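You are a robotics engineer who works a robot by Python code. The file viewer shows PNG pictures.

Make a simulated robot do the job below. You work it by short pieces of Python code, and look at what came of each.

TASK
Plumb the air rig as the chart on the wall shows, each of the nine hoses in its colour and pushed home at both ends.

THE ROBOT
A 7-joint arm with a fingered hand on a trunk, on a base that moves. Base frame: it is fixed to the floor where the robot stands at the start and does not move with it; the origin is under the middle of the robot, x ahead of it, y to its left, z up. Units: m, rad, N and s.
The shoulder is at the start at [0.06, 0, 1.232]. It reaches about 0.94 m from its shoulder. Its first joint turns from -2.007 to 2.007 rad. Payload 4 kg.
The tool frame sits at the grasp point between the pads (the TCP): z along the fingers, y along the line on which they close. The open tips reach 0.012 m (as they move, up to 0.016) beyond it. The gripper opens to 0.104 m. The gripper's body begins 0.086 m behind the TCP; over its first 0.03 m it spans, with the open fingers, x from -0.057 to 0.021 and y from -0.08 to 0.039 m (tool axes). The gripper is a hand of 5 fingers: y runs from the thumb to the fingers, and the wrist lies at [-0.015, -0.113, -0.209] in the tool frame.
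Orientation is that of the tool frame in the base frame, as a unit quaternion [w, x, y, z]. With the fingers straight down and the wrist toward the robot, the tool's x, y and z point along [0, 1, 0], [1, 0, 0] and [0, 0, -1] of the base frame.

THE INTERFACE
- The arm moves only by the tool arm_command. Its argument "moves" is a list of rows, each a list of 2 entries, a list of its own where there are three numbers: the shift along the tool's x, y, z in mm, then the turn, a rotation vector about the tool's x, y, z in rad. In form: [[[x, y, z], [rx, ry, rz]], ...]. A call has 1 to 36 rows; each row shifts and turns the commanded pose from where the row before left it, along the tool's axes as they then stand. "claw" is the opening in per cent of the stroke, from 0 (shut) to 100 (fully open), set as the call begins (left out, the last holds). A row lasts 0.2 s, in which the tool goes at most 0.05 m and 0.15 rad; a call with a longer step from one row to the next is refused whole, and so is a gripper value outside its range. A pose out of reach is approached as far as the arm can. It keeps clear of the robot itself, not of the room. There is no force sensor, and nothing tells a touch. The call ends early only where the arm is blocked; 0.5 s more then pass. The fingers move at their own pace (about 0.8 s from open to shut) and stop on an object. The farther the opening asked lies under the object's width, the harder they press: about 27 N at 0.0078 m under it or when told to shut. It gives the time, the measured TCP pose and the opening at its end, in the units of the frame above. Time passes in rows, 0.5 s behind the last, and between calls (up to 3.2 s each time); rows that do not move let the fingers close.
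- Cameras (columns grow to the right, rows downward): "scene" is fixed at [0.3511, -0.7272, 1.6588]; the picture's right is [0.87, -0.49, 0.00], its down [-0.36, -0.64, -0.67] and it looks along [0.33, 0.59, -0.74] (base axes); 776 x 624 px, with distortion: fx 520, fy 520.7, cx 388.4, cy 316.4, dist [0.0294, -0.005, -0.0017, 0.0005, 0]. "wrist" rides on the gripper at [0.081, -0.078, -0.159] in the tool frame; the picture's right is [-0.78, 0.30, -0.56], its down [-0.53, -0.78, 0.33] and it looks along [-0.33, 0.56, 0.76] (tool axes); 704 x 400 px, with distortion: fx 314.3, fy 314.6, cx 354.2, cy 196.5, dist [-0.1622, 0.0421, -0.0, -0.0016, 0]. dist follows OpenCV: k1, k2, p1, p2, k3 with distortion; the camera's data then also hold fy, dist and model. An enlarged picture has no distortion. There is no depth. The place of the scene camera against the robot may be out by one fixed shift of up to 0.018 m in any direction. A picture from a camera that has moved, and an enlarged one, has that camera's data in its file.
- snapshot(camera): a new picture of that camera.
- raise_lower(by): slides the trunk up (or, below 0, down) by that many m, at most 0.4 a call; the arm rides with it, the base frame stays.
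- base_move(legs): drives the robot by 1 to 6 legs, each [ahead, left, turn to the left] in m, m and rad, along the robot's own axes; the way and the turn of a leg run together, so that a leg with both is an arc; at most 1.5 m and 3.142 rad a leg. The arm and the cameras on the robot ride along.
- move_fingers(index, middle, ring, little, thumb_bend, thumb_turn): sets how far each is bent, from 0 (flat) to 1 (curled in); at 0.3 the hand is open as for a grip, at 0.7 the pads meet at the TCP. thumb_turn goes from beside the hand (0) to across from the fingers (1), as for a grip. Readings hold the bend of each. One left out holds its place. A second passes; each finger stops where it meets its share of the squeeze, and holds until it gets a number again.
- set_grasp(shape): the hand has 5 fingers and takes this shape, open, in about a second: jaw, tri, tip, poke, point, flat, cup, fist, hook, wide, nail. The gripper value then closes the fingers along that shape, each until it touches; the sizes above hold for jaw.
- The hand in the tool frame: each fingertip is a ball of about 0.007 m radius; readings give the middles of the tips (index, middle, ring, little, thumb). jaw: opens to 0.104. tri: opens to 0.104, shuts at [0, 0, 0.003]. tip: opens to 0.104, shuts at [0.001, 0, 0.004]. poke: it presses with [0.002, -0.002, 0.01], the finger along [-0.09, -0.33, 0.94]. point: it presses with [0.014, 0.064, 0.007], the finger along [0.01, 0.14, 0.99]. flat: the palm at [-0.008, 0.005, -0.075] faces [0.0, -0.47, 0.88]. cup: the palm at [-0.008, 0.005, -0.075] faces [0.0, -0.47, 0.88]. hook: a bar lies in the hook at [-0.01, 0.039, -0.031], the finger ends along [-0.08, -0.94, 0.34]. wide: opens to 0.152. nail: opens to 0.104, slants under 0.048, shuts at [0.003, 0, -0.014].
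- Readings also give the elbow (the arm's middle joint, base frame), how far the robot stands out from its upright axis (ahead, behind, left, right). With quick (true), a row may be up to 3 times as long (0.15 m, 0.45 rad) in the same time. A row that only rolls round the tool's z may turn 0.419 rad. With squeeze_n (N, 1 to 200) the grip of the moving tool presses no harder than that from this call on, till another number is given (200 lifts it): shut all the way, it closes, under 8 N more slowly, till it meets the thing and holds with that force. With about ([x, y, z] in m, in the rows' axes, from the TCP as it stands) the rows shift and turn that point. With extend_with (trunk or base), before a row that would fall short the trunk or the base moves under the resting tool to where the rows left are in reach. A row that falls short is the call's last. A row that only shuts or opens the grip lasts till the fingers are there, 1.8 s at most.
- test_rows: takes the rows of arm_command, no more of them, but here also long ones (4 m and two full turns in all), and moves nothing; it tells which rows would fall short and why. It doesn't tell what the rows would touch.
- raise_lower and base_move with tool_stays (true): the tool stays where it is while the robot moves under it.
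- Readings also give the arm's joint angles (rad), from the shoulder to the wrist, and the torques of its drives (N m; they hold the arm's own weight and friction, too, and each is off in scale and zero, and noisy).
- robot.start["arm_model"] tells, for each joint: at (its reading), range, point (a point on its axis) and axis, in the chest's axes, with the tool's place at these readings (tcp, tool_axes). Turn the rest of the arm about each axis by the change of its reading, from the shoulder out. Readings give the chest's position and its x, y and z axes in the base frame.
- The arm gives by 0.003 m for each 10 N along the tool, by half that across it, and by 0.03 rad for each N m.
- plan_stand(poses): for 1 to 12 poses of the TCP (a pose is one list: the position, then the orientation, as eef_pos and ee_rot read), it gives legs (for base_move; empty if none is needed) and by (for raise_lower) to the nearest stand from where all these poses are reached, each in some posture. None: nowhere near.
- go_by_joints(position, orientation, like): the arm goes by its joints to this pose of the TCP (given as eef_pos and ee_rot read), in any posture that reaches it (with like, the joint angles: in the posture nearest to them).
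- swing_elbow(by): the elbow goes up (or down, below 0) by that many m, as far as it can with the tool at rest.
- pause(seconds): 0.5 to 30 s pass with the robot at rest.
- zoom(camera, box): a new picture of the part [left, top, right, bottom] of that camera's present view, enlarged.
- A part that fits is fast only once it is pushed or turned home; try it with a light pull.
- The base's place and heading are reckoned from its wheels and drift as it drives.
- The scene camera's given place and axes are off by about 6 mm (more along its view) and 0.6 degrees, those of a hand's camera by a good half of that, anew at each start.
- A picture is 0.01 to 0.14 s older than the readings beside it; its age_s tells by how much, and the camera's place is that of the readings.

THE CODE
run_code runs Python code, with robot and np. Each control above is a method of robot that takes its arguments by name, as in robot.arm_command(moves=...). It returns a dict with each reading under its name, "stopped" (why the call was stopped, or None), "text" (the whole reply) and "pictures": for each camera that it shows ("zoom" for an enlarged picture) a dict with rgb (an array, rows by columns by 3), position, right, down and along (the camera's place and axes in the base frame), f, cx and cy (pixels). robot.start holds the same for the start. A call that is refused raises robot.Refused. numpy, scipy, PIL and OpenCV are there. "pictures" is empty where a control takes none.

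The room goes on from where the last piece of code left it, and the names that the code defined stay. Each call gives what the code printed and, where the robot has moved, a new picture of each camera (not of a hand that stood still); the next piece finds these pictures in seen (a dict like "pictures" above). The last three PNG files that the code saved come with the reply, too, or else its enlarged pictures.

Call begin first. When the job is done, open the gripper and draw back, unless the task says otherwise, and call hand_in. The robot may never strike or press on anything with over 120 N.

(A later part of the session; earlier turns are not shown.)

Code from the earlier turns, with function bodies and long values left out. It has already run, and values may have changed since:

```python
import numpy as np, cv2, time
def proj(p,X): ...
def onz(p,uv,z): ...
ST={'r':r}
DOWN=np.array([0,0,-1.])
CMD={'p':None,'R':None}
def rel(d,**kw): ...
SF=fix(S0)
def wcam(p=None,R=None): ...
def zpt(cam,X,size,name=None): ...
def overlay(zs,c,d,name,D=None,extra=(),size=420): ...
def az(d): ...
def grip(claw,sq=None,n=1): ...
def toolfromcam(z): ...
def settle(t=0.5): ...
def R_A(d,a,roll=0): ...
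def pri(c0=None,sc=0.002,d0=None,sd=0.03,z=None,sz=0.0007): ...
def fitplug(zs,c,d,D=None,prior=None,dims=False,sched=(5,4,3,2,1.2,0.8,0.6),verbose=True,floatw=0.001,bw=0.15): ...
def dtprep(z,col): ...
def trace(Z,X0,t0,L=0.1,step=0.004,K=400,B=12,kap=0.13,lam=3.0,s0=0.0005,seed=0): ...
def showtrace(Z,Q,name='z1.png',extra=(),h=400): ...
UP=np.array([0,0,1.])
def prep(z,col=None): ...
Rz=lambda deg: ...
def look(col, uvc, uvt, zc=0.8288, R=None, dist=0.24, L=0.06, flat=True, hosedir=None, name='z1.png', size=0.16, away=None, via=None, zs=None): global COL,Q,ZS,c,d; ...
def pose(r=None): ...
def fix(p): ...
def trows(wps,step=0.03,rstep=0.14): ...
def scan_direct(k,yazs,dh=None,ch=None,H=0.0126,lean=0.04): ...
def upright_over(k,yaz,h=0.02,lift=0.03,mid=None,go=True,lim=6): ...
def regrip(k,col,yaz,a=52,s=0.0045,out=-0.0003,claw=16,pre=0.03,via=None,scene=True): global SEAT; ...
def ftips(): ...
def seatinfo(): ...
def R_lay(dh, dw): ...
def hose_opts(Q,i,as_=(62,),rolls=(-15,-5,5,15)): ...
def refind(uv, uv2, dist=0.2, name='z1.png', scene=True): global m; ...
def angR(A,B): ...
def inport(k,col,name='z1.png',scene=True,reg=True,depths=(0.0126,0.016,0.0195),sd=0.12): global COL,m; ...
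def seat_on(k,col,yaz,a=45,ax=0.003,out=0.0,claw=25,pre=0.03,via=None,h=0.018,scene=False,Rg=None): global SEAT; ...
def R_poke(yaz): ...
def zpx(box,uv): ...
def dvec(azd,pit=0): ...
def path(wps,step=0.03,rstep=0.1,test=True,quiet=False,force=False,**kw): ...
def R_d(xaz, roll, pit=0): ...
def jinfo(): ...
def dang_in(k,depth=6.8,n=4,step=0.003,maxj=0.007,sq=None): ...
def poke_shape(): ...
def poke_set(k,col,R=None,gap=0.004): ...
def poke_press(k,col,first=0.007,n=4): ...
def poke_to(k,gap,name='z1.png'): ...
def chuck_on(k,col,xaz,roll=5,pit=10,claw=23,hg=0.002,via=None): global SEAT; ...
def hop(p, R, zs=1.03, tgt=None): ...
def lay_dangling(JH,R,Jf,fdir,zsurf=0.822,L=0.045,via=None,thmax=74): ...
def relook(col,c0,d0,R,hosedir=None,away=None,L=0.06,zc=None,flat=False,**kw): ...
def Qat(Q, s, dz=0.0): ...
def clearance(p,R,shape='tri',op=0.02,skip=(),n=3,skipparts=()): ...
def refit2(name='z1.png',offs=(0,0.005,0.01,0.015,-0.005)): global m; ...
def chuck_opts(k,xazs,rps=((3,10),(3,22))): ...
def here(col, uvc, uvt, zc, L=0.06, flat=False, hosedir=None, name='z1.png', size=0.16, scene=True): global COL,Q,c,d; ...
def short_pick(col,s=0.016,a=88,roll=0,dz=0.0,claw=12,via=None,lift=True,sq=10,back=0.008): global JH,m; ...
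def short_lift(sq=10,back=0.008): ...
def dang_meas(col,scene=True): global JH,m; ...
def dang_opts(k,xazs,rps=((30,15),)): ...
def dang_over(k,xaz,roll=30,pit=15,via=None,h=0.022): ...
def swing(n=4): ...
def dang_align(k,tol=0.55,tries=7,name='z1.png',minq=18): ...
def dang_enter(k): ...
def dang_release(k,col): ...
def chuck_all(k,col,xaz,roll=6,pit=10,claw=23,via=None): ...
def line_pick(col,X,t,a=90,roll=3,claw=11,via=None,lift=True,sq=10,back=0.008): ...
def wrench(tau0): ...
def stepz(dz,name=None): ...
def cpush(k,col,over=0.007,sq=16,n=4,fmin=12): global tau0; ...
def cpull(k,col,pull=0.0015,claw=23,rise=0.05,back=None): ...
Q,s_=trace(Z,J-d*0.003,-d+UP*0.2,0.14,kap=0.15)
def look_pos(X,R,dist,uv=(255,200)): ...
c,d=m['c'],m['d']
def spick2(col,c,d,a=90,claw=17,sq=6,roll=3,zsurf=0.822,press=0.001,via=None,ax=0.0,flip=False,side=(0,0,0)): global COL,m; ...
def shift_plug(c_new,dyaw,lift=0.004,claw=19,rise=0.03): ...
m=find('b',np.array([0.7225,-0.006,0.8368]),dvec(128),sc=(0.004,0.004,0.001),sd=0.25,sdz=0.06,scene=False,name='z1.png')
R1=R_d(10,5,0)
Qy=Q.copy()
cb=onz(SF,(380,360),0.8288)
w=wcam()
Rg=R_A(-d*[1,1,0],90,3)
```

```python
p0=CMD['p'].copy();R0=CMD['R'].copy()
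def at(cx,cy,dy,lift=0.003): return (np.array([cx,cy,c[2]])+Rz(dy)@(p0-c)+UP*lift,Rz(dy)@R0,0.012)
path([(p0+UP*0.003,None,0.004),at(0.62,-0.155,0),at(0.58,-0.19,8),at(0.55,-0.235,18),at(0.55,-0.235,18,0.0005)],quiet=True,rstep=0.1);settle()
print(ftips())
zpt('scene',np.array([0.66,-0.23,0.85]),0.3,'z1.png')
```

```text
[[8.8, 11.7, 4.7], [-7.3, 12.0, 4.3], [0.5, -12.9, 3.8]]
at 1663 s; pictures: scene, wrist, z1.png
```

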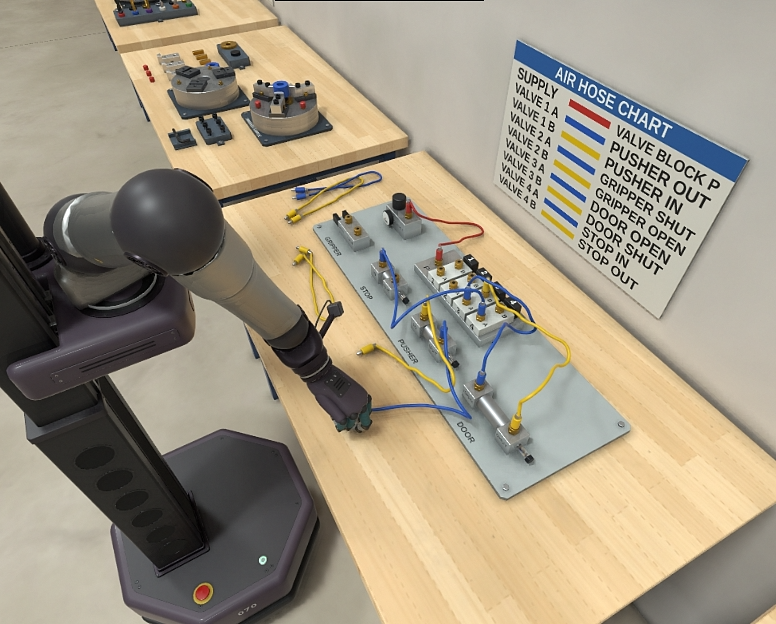

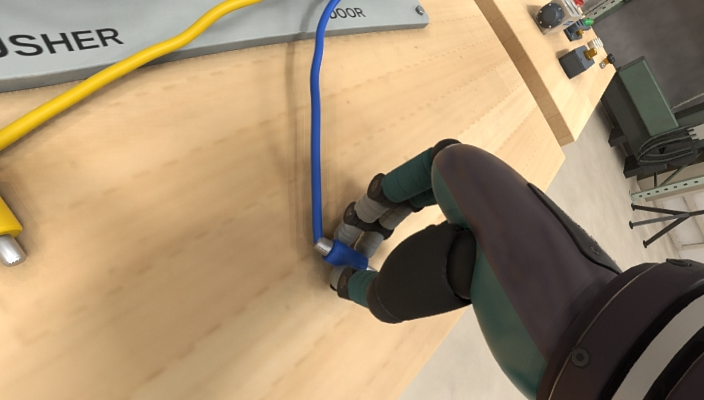

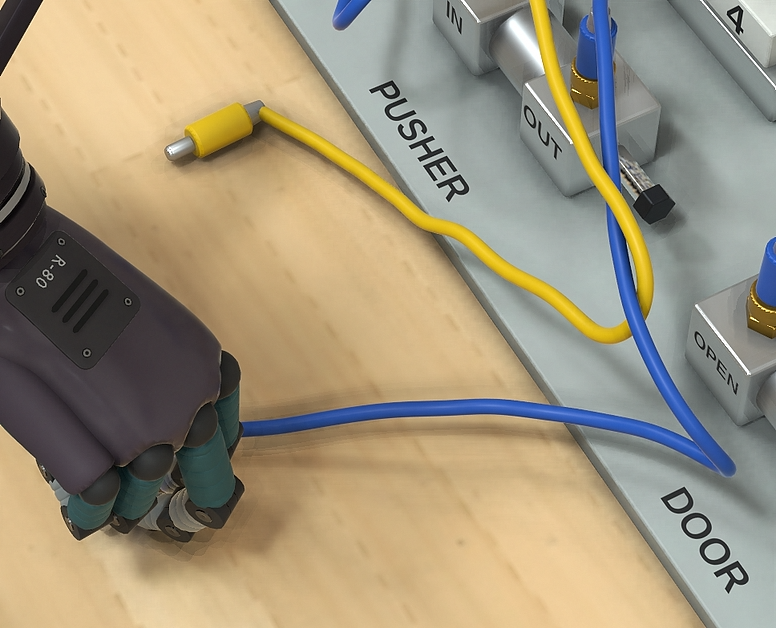

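```python
grip(19);rel(UP*0.045,step=0.008,test=False,quiet=True);settle()
cn=np.array([0.55,-0.235,0.8288]);w=wcam();print(proj(w,cn))
zpt('wrist',cn,0.2,'z1.png')
```

```text
[315.9254 262.6763]
at 1667 s; pictures: scene, wrist, z1.png
```

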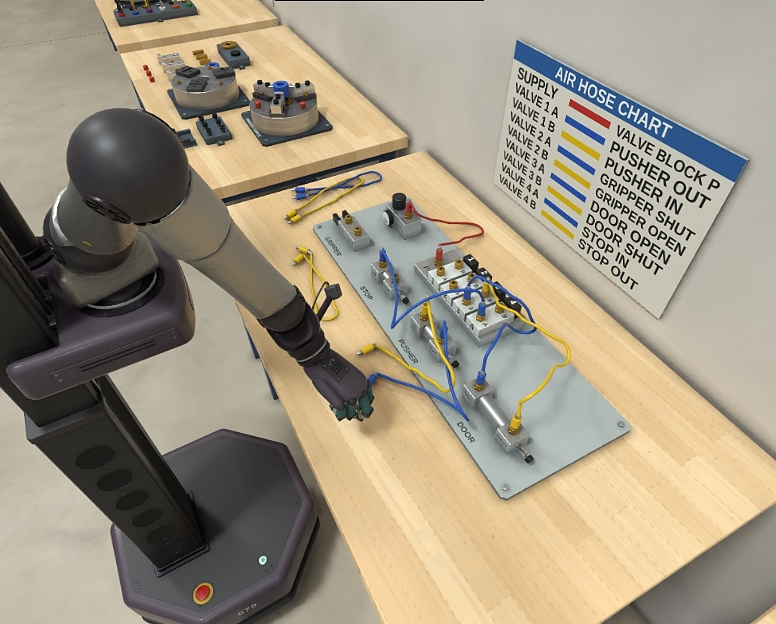

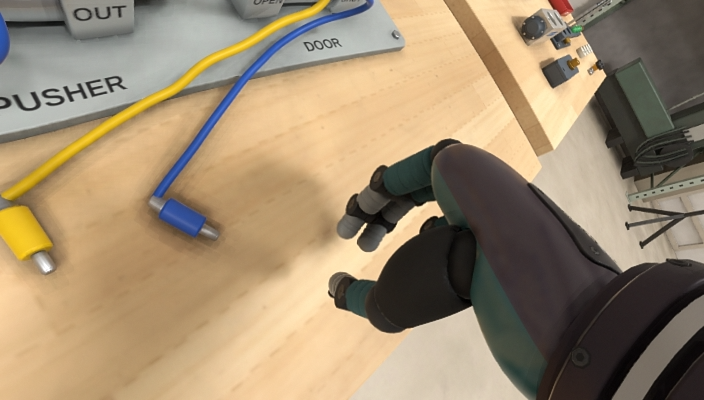

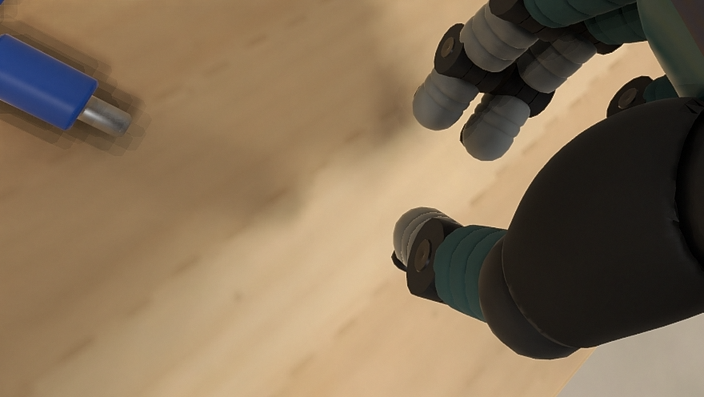

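```python
path([(np.array([0.585,-0.115,0.90]),R_d(25,5,0))],quiet=True,claw=14);settle()
w=wcam();c0=onz(seen['wrist'],(183,217),0.8288);t0=onz(seen['wrist'],(217,236),0.8288);print(c0,t0)
here('b',proj(w,c0),proj(w,t0),zc=0.8288,flat=True,L=0.12,hosedir=dvec(-60,10),name='z2.png',size=0.2)
print(np.round(Q[::2],4))
```

```text
at [ 0.5811 -0.1172  0.8972] err mm [-3.9 -2.2 -2.8] rad [ 0.003  0.001 -0.001] open 0.015
[ 0.6201 -0.1722  0.8288] [ 0.5991 -0.1843  0.8288]
c [ 0.6223 -0.1739  0.8283] az -150 pitch -0 inl [108, 122] hose az 116 z [ 6.1  8.4 10.1 11.4 12.5 13.7 15.3 17.2 19.3 21.3 23.  24.5 25.6 26.5 27.5 28.6] score [ 0.4  0.9  0.9  0.9  0.9  0.9  0.9  0.9  0.9  0.9  0.2  0.2  0.2  0.2 -0.6 -0.6]
[[ 0.6426 -0.1659  0.8281]
 [ 0.645  -0.1729  0.8304]
 [ 0.6485 -0.1798  0.8321]
 [ 0.6521 -0.1869  0.8334]
 [ 0.6558 -0.1939  0.8345]
 [ 0.6595 -0.2008  0.8357]
 [ 0.6635 -0.2075  0.8373]
 [ 0.6673 -0.2143  0.8392]
 [ 0.6711 -0.221   0.8413]
 [ 0.675  -0.2277  0.8433]
 [ 0.6789 -0.2345  0.845 ]
 [ 0.6827 -0.2414  0.8465]
 [ 0.6866 -0.2483  0.8476]
 [ 0.6905 -0.2552  0.8485]
 [ 0.6945 -0.2621  0.8495]
 [ 0.6984 -0.269   0.8506]]
at 1669 s; pictures: scene, wrist, z2.png
```

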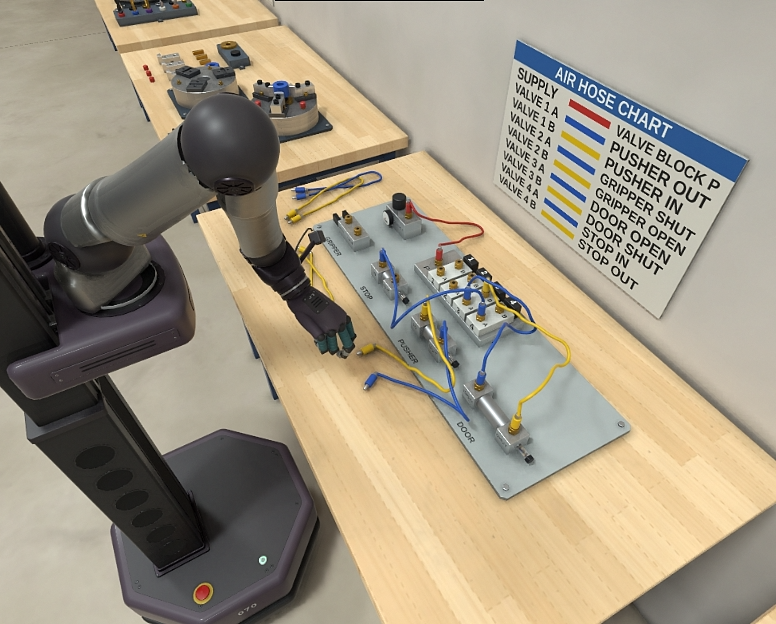

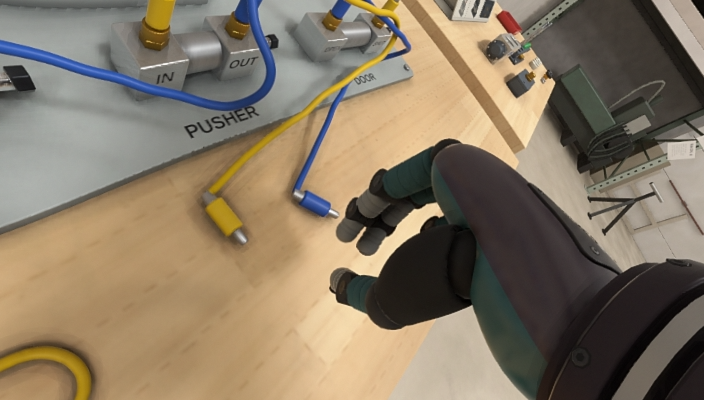

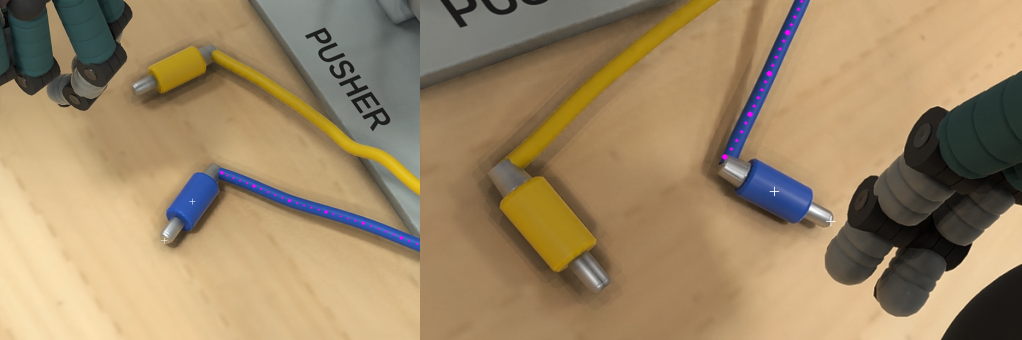

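```python
short_pick('b',s=0.0175,a=84,roll=1,dz=-0.001,claw=11,via=[(np.array([0.61,-0.15,0.90]),R_d(70,3,5))],lift=False)
print(pose()[0]-CMD['p'],pose()[0])
```

```text
clear [(65.1, 'ttip', 'table', 0.08), (39.9, 'itip', 'table', 1.0), (16.1, 'itip', 'table', 1.0), (0.3, 'itip', 'table', 1.0)]
  t=1673.8 locate score 0.79 inl [100] shift [-2.4  7.4 -1.9] hand [ 22.9 -17.8  21.1] a=-65.0 dy=-0.99
  t=1675.8 locate score 0.78 inl [99] shift [-2.9  7.1 -2.5] hand [ 17.1 -20.4   7.4] a=-66.6 dy=-0.99
   e [1.7 0.5 3.1]
Traceback (most recent call last):
  File "code340", line 1, in <module>
    short_pick('b',s=0.0175,a=84,roll=1,dz=-0.001,claw=11,via=[(np.array([0.61,-0.15,0.90]),R_d(70,3,5))],lift=False)
    ~~~~~~~~~~^^^^^^^^^^^^^^^^^^^^^^^^^^^^^^^^^^^^^^^^^^^^^^^^^^^^^^^^^^^^^^^^^^^^^^^^^^^^^^^^^^^^^^^^^^^^^^^^^^^^^^^
  File "code281", line 6, in short_pick
    hose_approach(col,c,d,Q2,3,a=a,roll=roll,claw=claw,pre=0.04,via=via)
    ~~~~~~~~~~~~~^^^^^^^^^^^^^^^^^^^^^^^^^^^^^^^^^^^^^^^^^^^^^^^^^^^^^^^
  File "code105", line 11, in hose_approach
    if np.linalg.norm(m['shift'])>0.004 or m['q'][0]<15: raise RuntimeError('plug moved?')
                                                         ^^^^^^^^^^^^^^^^^^^^^^^^^^^^^^^^^
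RuntimeError: plug moved?
at 1676 s; pictures: scene, wrist, 2852_zoom.png, 2855_zoom.png
```

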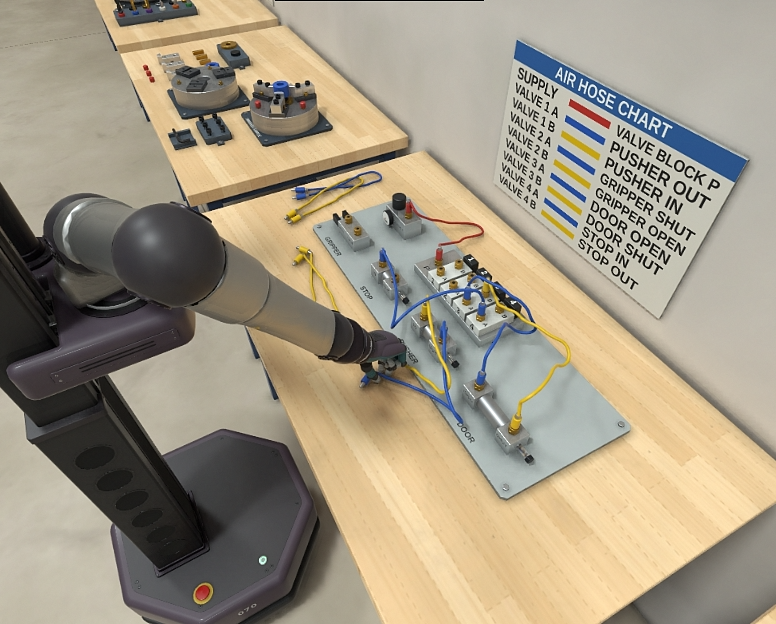

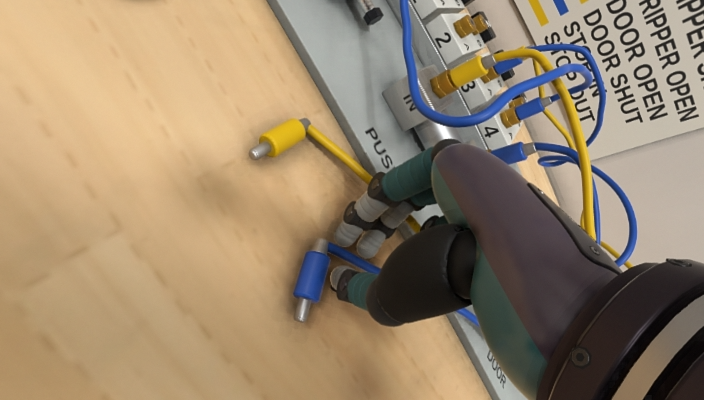

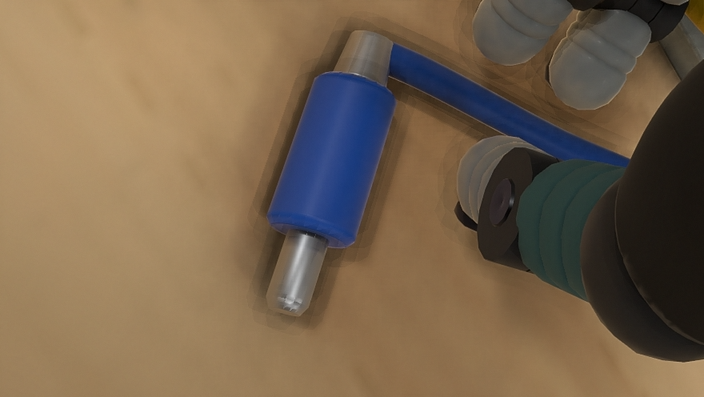

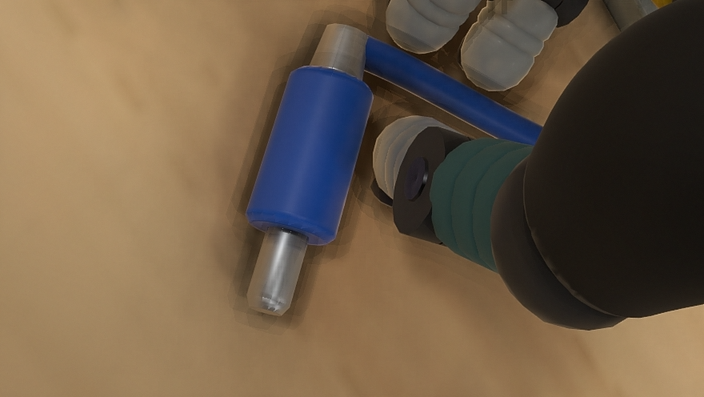

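```python
pm,Rm=pose();print(pm,CMD['p'],m['pt'],ftips())
w=wcam();c0=onz(w,(312,275),0.8285);d0=onz(w,(302,320),0.8285)-c0;d0/=np.linalg.norm(d0)
zw=prep(zpt('wrist',c0,0.12),'b')
c1,d1,q=fitplug([zw],c0,d0,sched=(2.2,1.3,0.8,0.6),bw=0.2,verbose=False,prior=pri(c0,0.004,d0,0.1))
pt,Rt=toolfromcam(zw);print(c1,d1,q,'junction in hand',np.round(Rt.T@(c1-d1*0.0212-pt)*1000,1),pt)
overlay([zw],c1,d1,'z1.png',size=360)
zpt('scene',pm,0.12,'z2.png')
```

```text
[ 0.646  -0.1714  0.8339] [ 0.6473 -0.1709  0.8328] [ 0.6475 -0.1803  0.8378] [[8.7, 11.3, 3.4], [-8.8, 12.7, 3.2], [0.0, -14.1, 3.2]]
[ 0.6191 -0.1642  0.8299] [-0.87   -0.4926  0.0225] [76] junction in hand [22.1  0.8  0.9] [ 0.6456 -0.174   0.8334]
at 1676 s; pictures: z1.png, z2.png
```

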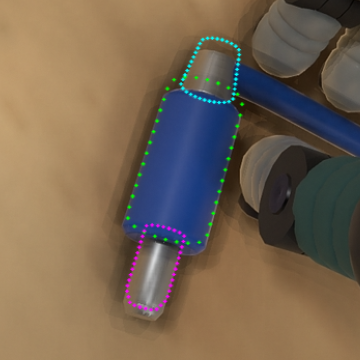

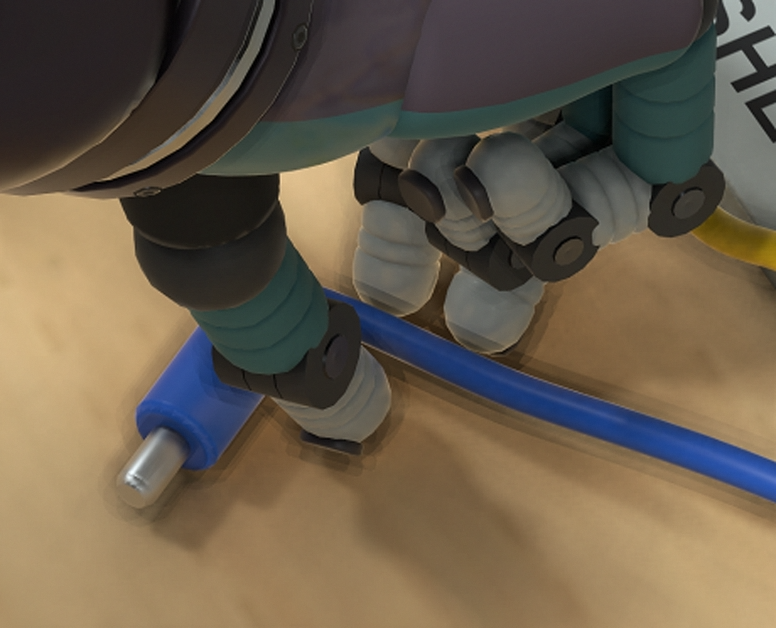

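```python
grip(0,sq=10);print(ftips(),ST['r']['opening'])
tt=CMD['R'][:,0]*[1,1,0];ty=-CMD['R'][:,1]*[1,1,0]
path([(CMD['p']-tt*0.004+UP*0.02+ty*0.008,None,0.005),(CMD['p']-tt*0.02+UP*0.07+ty*0.04,None,0.01)],test=False,quiet=True);settle();print(ftips())
dang_meas('b')
zpt('scene',np.array([0.68,-0.23,0.87]),0.32,'z2.png')
```

```text
[[8.6, 6.2, 5.0], [-7.7, 4.9, 6.8], [0.3, -12.8, 5.1]] 0.0002
[[9.2, 4.8, 5.0], [-8.1, 6.3, 4.8], [0.3, -12.5, 3.6]]
  t=1683.1 score 1.67 inl [57, 36] c [ 0.5993 -0.1911  0.8711] az 161 pitch -86 | hand [25.5 -9.8 28.9] a=10.3 dy=-0.03
JH [22.  -9.1  9.3]
at 1685 s; pictures: scene, wrist, z1.png, z2.png
```

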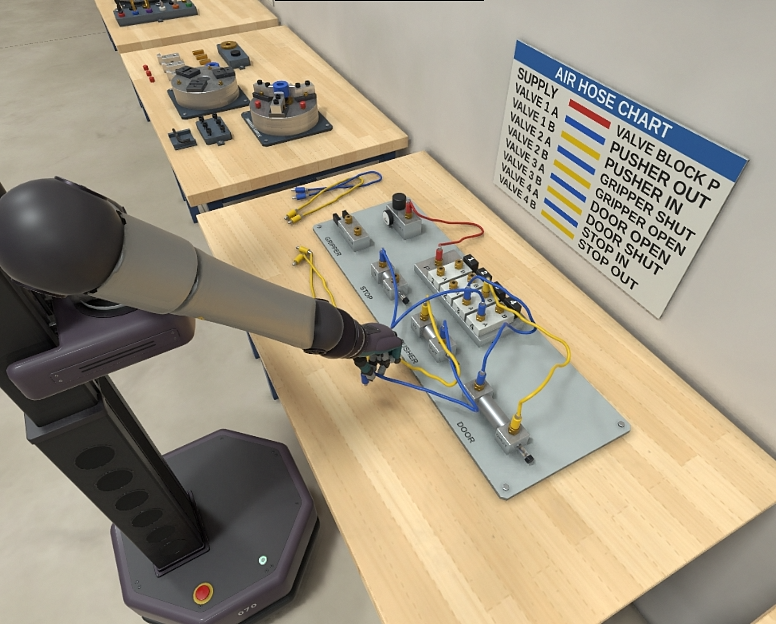

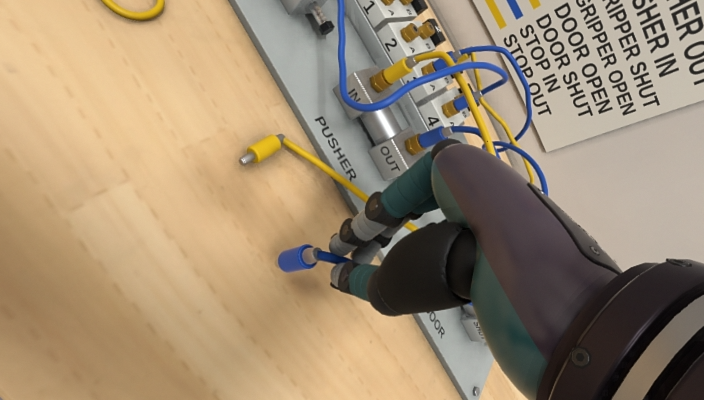

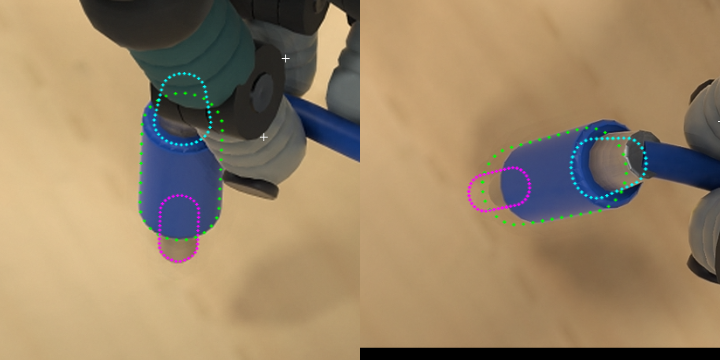

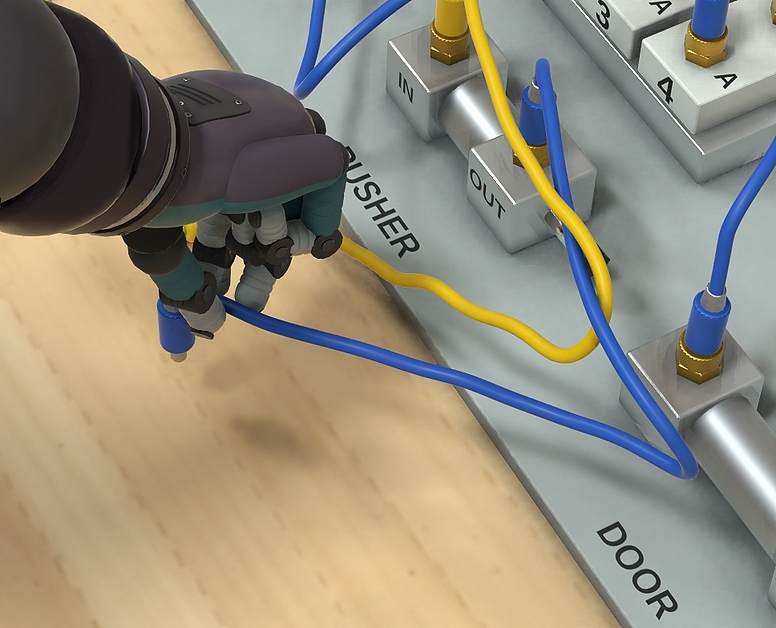

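```python
JH=np.array([0.021,-0.007,0.008])
path([(np.array([0.63,-0.19,1.0]),R_d(105,10,8)),(np.array([0.68,-0.14,1.12]),R_d(90,20,0)),(np.array([0.75,-0.07,1.15]),R_d(70,25,0))],step=0.02,rstep=0.07,quiet=True);settle()
print(ftips())
zpt('scene',np.array([0.76,-0.17,0.97]),0.5,'z2.png')
```

```text
[[9.2, 4.8, 5.0], [-7.9, 5.8, 5.8], [0.3, -12.5, 3.6]]
at 1692 s; pictures: scene, wrist, z2.png
```

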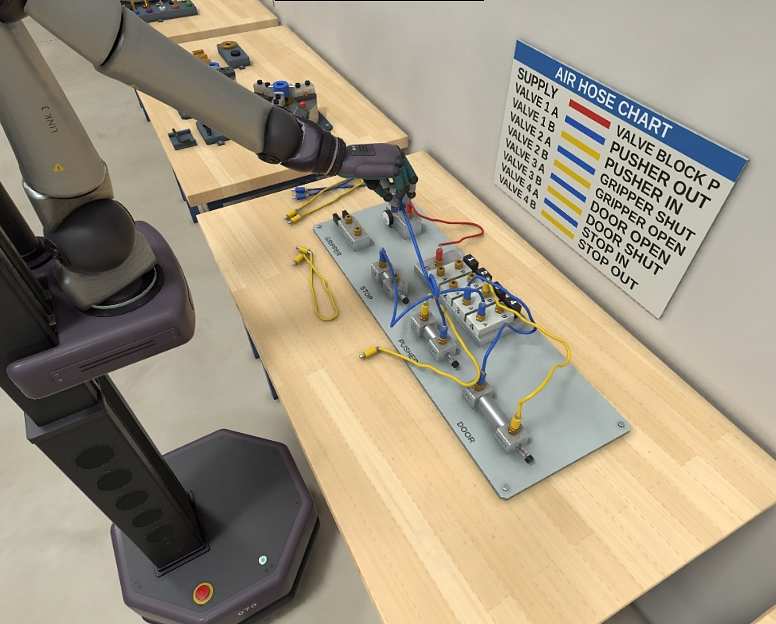

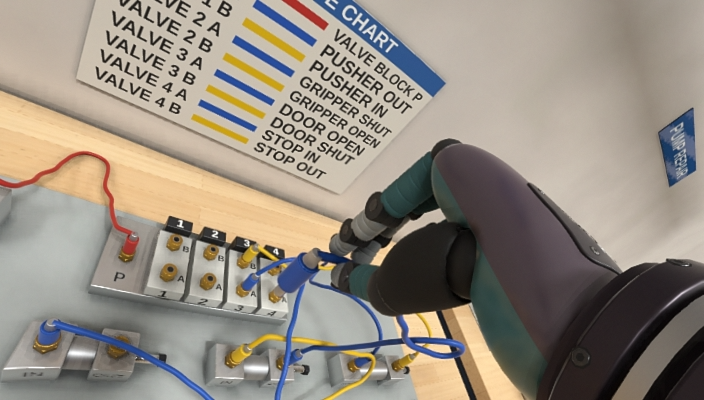

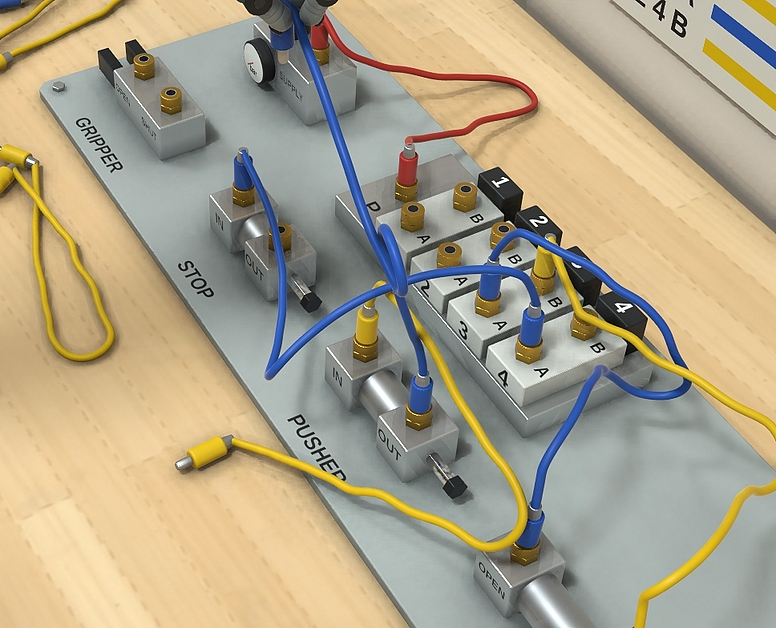

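```python
dang_opts('1A',(20,35,50,65),rps=((28,12),))
R1=R_d(50,28,10)
path([(np.array([0.83,-0.045,1.08]),R1),(np.array([0.86,-0.04,1.0]),R1)],step=0.02,rstep=0.07,quiet=True);settle()
print(ftips())
zpt('scene',np.array([0.8,-0.12,0.95]),0.45,'z2.png')
```

```text
28 12 20 [(46.6, 'itip', '2A')] (19, 'mtip', 0.59) (-1, 'mtip', 0.59)
28 12 35 [(45.9, 'itip', '2A')] (18, 'mtip', 0.71) (-3, 'mtip', 0.71)
28 12 50 [(42.9, 'ttip', '2A')] (17, 'ttip', 0.8) (-3, 'ttip', 0.8)
28 12 65 [(40.1, 'ttip', '2A')] (16, 'ttip', 0.87) (-6, 'ttip', 0.87)
[[9.2, 4.8, 5.0], [-7.1, 5.7, 5.4], [0.3, -12.5, 3.6]]
at 1699 s; pictures: scene, wrist, z2.png
```

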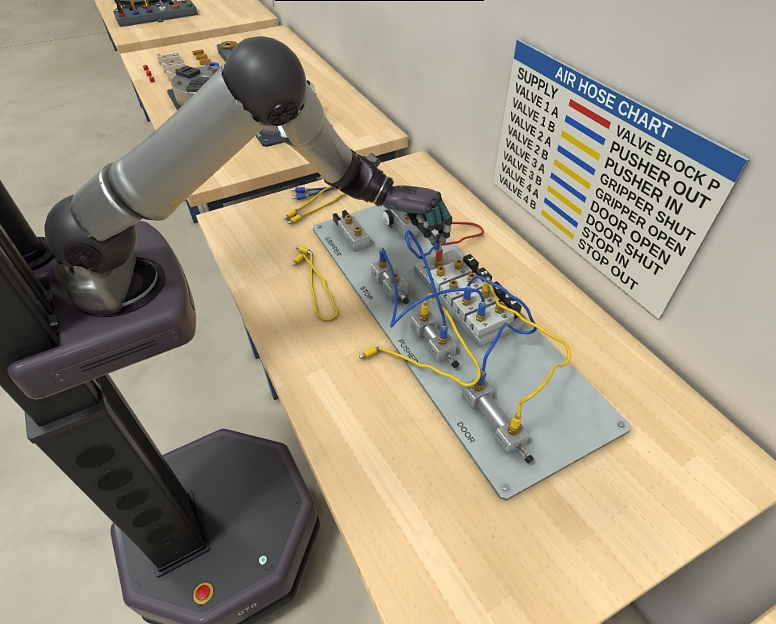

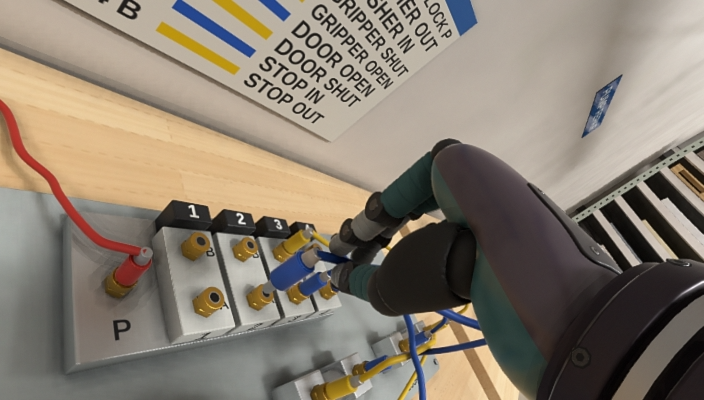

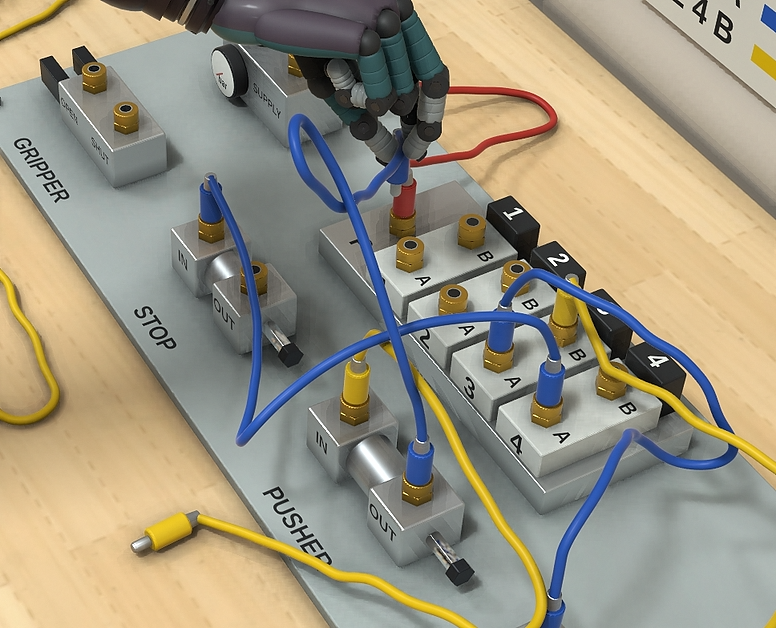

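```python
dang_over('1A',45,28,12)
ok=dang_align('1A');print(ok)
```

```text
clear [(83.8, 'mtip', '3Ahose', 0.75), (67.1, 'ttip', '1A', 1.0)]
  t=1706.7 inl [45, 111] reg 5.1 [-0.1  0.2 -0.5] hand [ 24.9 -16.7  23.9] TIP [-2.5 -0.9 21.4] tilt [0.5 0.2] open 0.0002
   junction in hand [20.4 -7.1  5.5] [[9.2, 4.8, 5.0], [-7.1, 5.7, 5.4], [0.3, -12.5, 3.6]]
  t=1714.7 inl [54, 98] reg 4.4 [ 0.4 -0.2  0.9] hand [ 24.6 -16.6  24.7] TIP [ 0.5 -0.4  5.1] tilt [-0.  -0.1] open 0.0002
  t=1719.8 inl [45, 108] reg 4.2 [-0.7 -0.3  0.2] hand [ 24.8 -16.8  24. ] TIP [-1.   0.2  1.8] tilt [ 0.2 -0.2] open 0.0002
at [ 0.8718 -0.0388  0.9528] err mm [-3.4 -2.5  0.8] rad [ 0.002 -0.004 -0.001] open 0.0002
  t=1724.3 inl [53, 103] reg 4.3 [-0.1 -0.1  0.1] hand [ 24.8 -16.8  24.1] TIP [-0.1 -0.5  2.2] tilt [ 0.2 -0.1] open 0.0002
True
at 1724 s; pictures: scene, wrist, z1.png
```

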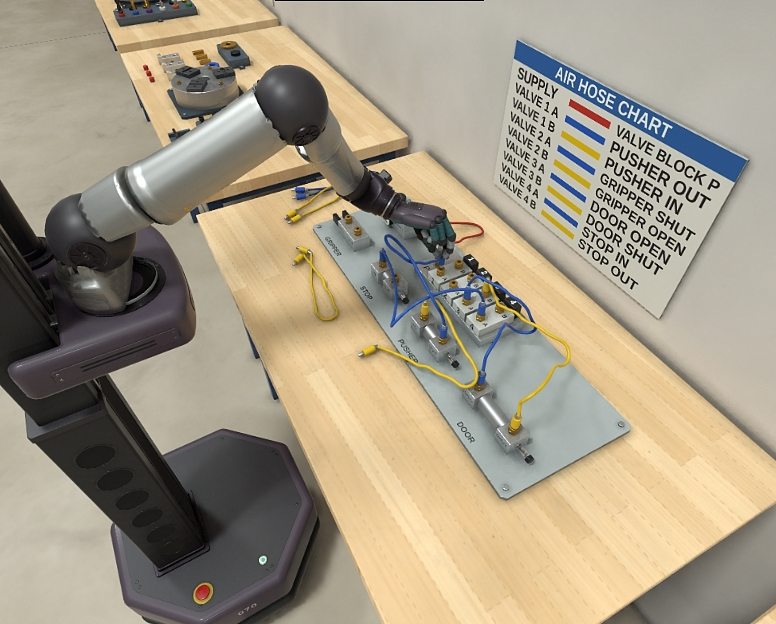

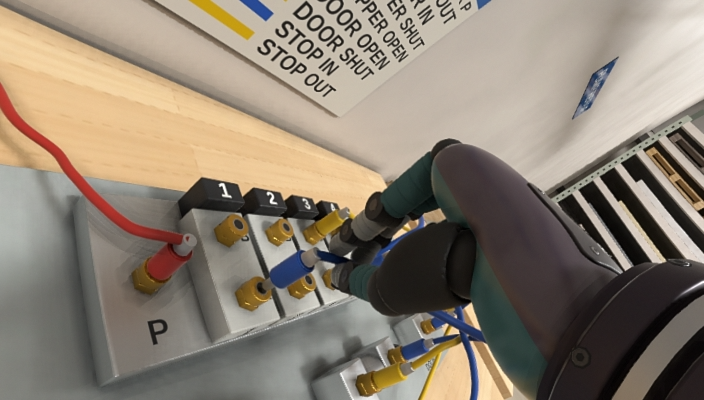

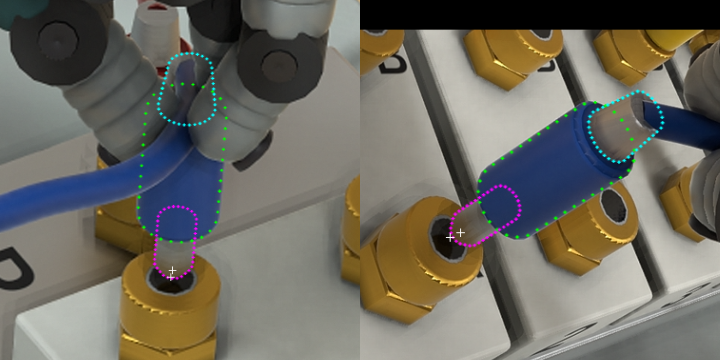

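```python
ok=dang_enter('1A');print(ok)
```

```text
t=1726.1 inl [46, 105] reg 4.0 [-0.6 -0.4  0.4] hand [ 24.8 -16.2  22.2] TIP [ 0.1 -0.2 -2.8] tilt [ 0.4 -1.2] open 0.0002
   junction in hand [20.7 -6.8  3.6] [[9.2, 4.8, 5.0], [-7.1, 5.7, 5.4], [0.3, -12.5, 3.6]]
  t=1727.6 inl [46, 108] reg 3.8 [-0.6 -0.1 -0.2] hand [ 24.5 -15.3  21.8] TIP [ 0.1 -0.4 -3.6] tilt [ 0.2 -2. ] open 0.0002
   junction in hand [20.6 -6.   3.1] [[9.5, 4.7, 4.6], [-7.9, 5.7, 4.3], [-0.5, -11.7, 5.0]]
  t=1730.5 inl [44, 101] reg 3.6 [-0.3 -0.4  0.7] hand [ 24.5 -15.7  20.1] TIP [ 0.2 -0.5 -4.9] tilt [1.3 0.2] open 0.0002
   junction in hand [19.9 -6.3  1.8] [[8.6, 3.4, 5.0], [-8.2, 5.0, 5.8], [-0.3, -11.5, 4.1]]
  t=1731.7 inl [41, 111] reg 3.3 [0.7 0.2 0.2] hand [ 24.2 -16.6  19. ] TIP [ 0.  -0.4 -6.8] tilt [-0.4  0.9] open 0.0002
   junction in hand [19.8 -6.5  0.9] [[9.3, 3.3, 3.8], [-8.2, 5.0, 5.8], [-0.3, -11.5, 4.1]]
at [ 0.8745 -0.0399  0.9368] err mm [-1.7 -2.2  3.5] rad [ 0.003 -0.007  0.001] open 0.0002
  t=1733.0 inl [45, 105] reg 3.3 [-0.6 -0.  -0.5] hand [ 23.5 -16.1  17.4] TIP [ 0.2 -0.5 -7.2] tilt [-1.   0.1] open 0.0002
   junction in hand [19.5 -6.  -0.8] [[8.7, 3.0, 4.5], [-8.2, 5.0, 5.8], [-0.3, -11.5, 4.1]]
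True
at 1733 s; pictures: scene, wrist, z2.png, z3.png, z1.png
```

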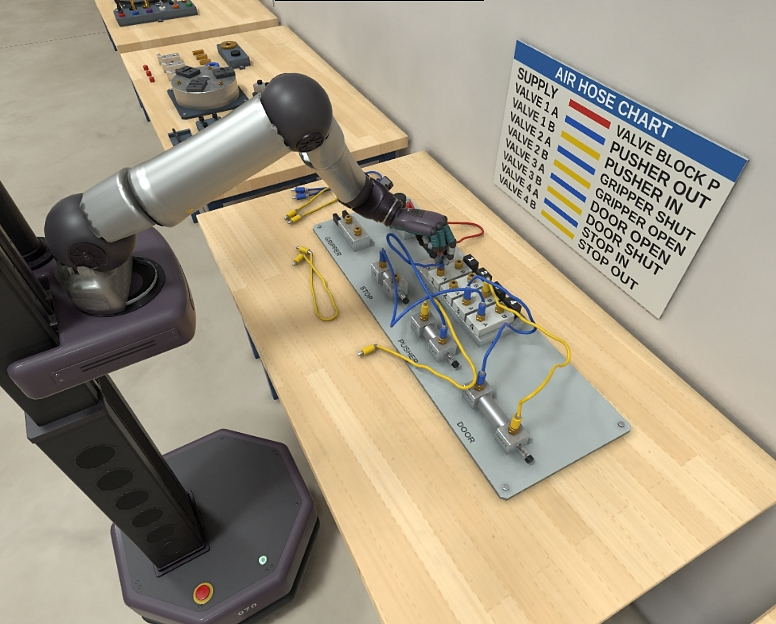

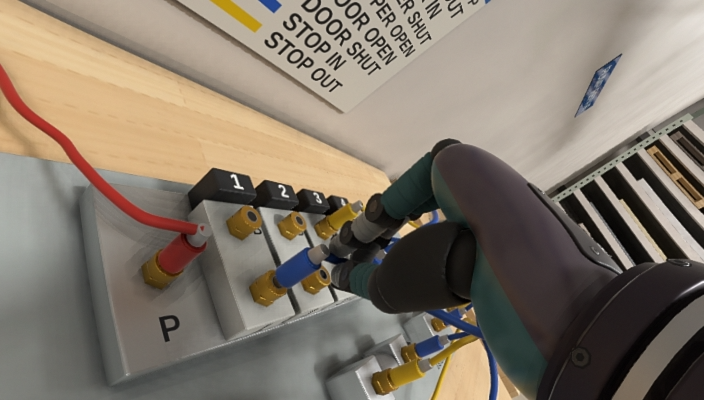

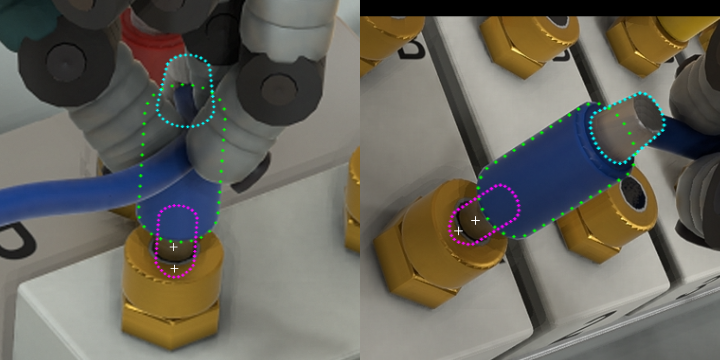

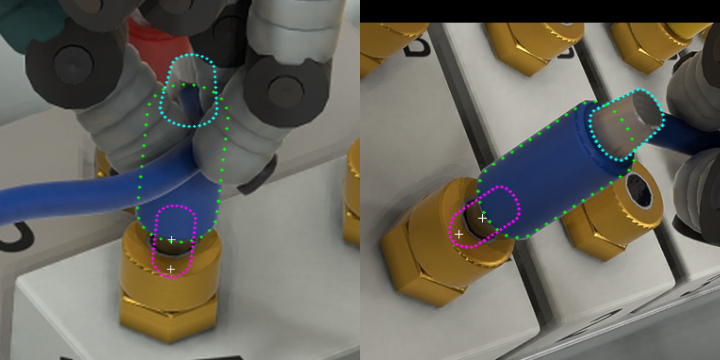

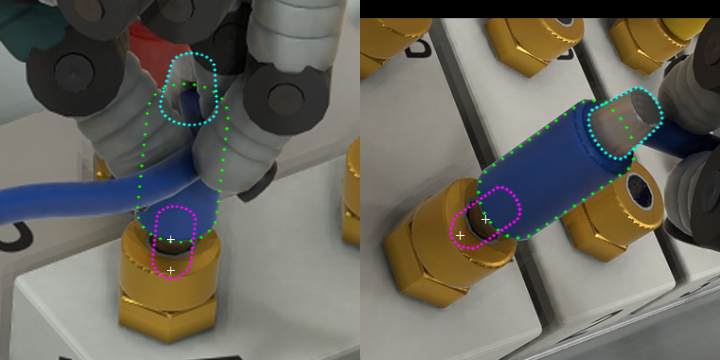

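```python
dang_release('1A','b')
chuck_opts('1A',(10,25,40,55),rps=((6,10),))
```

```text
t=1737.4 inl [68, 60] reg 3.4 [-0.  -0.   0.1] hand [ 28.9 -28.8  61.9] H 18.0 tilt [0.7 0.7] open 0.0166
  hose leaves toward az -117 pitch -19 score 0.96 -> xaz 80
10 6 10 [(25.6, 'ttip', 'valves')] [(19.2, 'ttip', 'valves')] (0, 'mtip', 0.55)
25 6 10 [(25.0, 'itip', '1B')] [(19.2, 'ttip', 'valves')] (0, 'mtip', 0.7)
40 6 10 [(22.4, 'itip', '1B')] [(18.1, 'idip', '1B')] (2, 'mtip', 0.85)
55 6 10 [(21.1, 'itip', '1B')] [(16.3, 'idip', '1B')] (4, 'mtip', 1.01)
at 1737 s; pictures: scene, wrist, z1.png, z2.png
```

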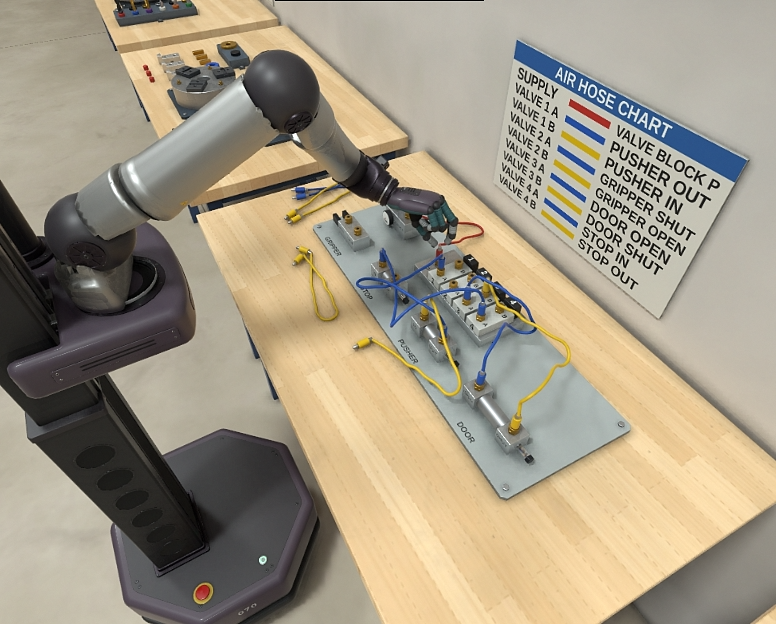

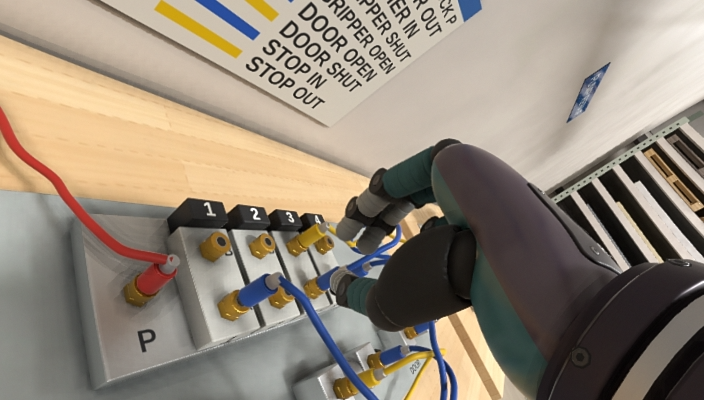

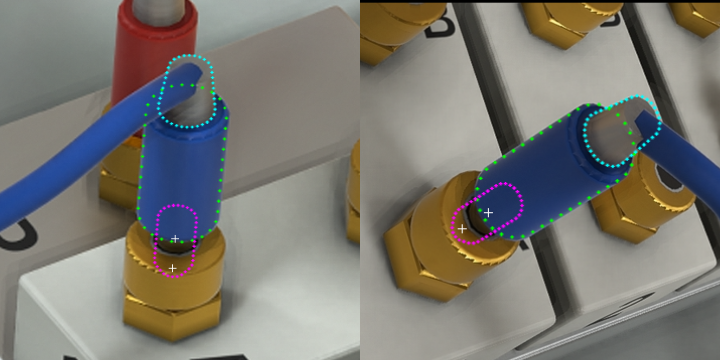

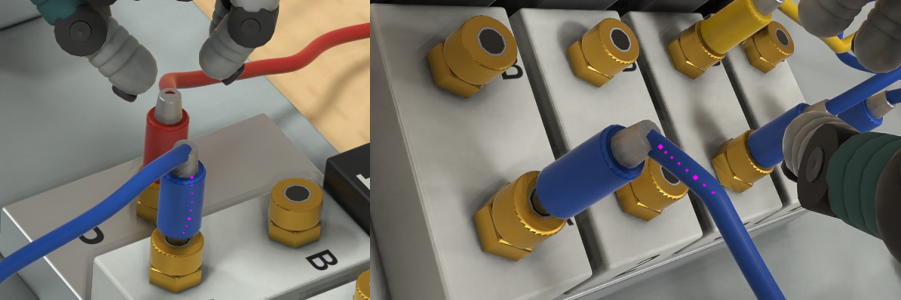

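```python
def leave(col,azs,name='z2.png'):
    X=m['c']-m['d']*0.020;Z=[dtprep(zpt('scene',X,0.12),col),dtprep(zpt('wrist',X,0.12),col)];best=None
    for a_ in azs:
        for dn in (-0.3,0.1,0.5):
            t1=dvec(a_)+DOWN*dn;t1/=np.linalg.norm(t1);Qh,s_=trace(Z,X+t1*0.006,t1,0.045,kap=0.1)
            if best is None or s_.mean()>best[1].mean(): best=(Qh,s_)
    Qh,s_=best;t=Qh[4]-X;xa=(az(t)-163+180)%360-180
    print('  hose leaves toward az %.0f pitch %.0f score %.2f -> xaz %.0f'%(az(t),np.degrees(np.arcsin(t[2]/np.linalg.norm(t))),s_.mean(),xa));showtrace(Z,Qh,name,h=300)
    return xa
xa=leave('b',(170,195))
```

```text
hose leaves toward az -157 pitch 14 score 0.99 -> xaz 40
at 1737 s; pictures: z2.png
```

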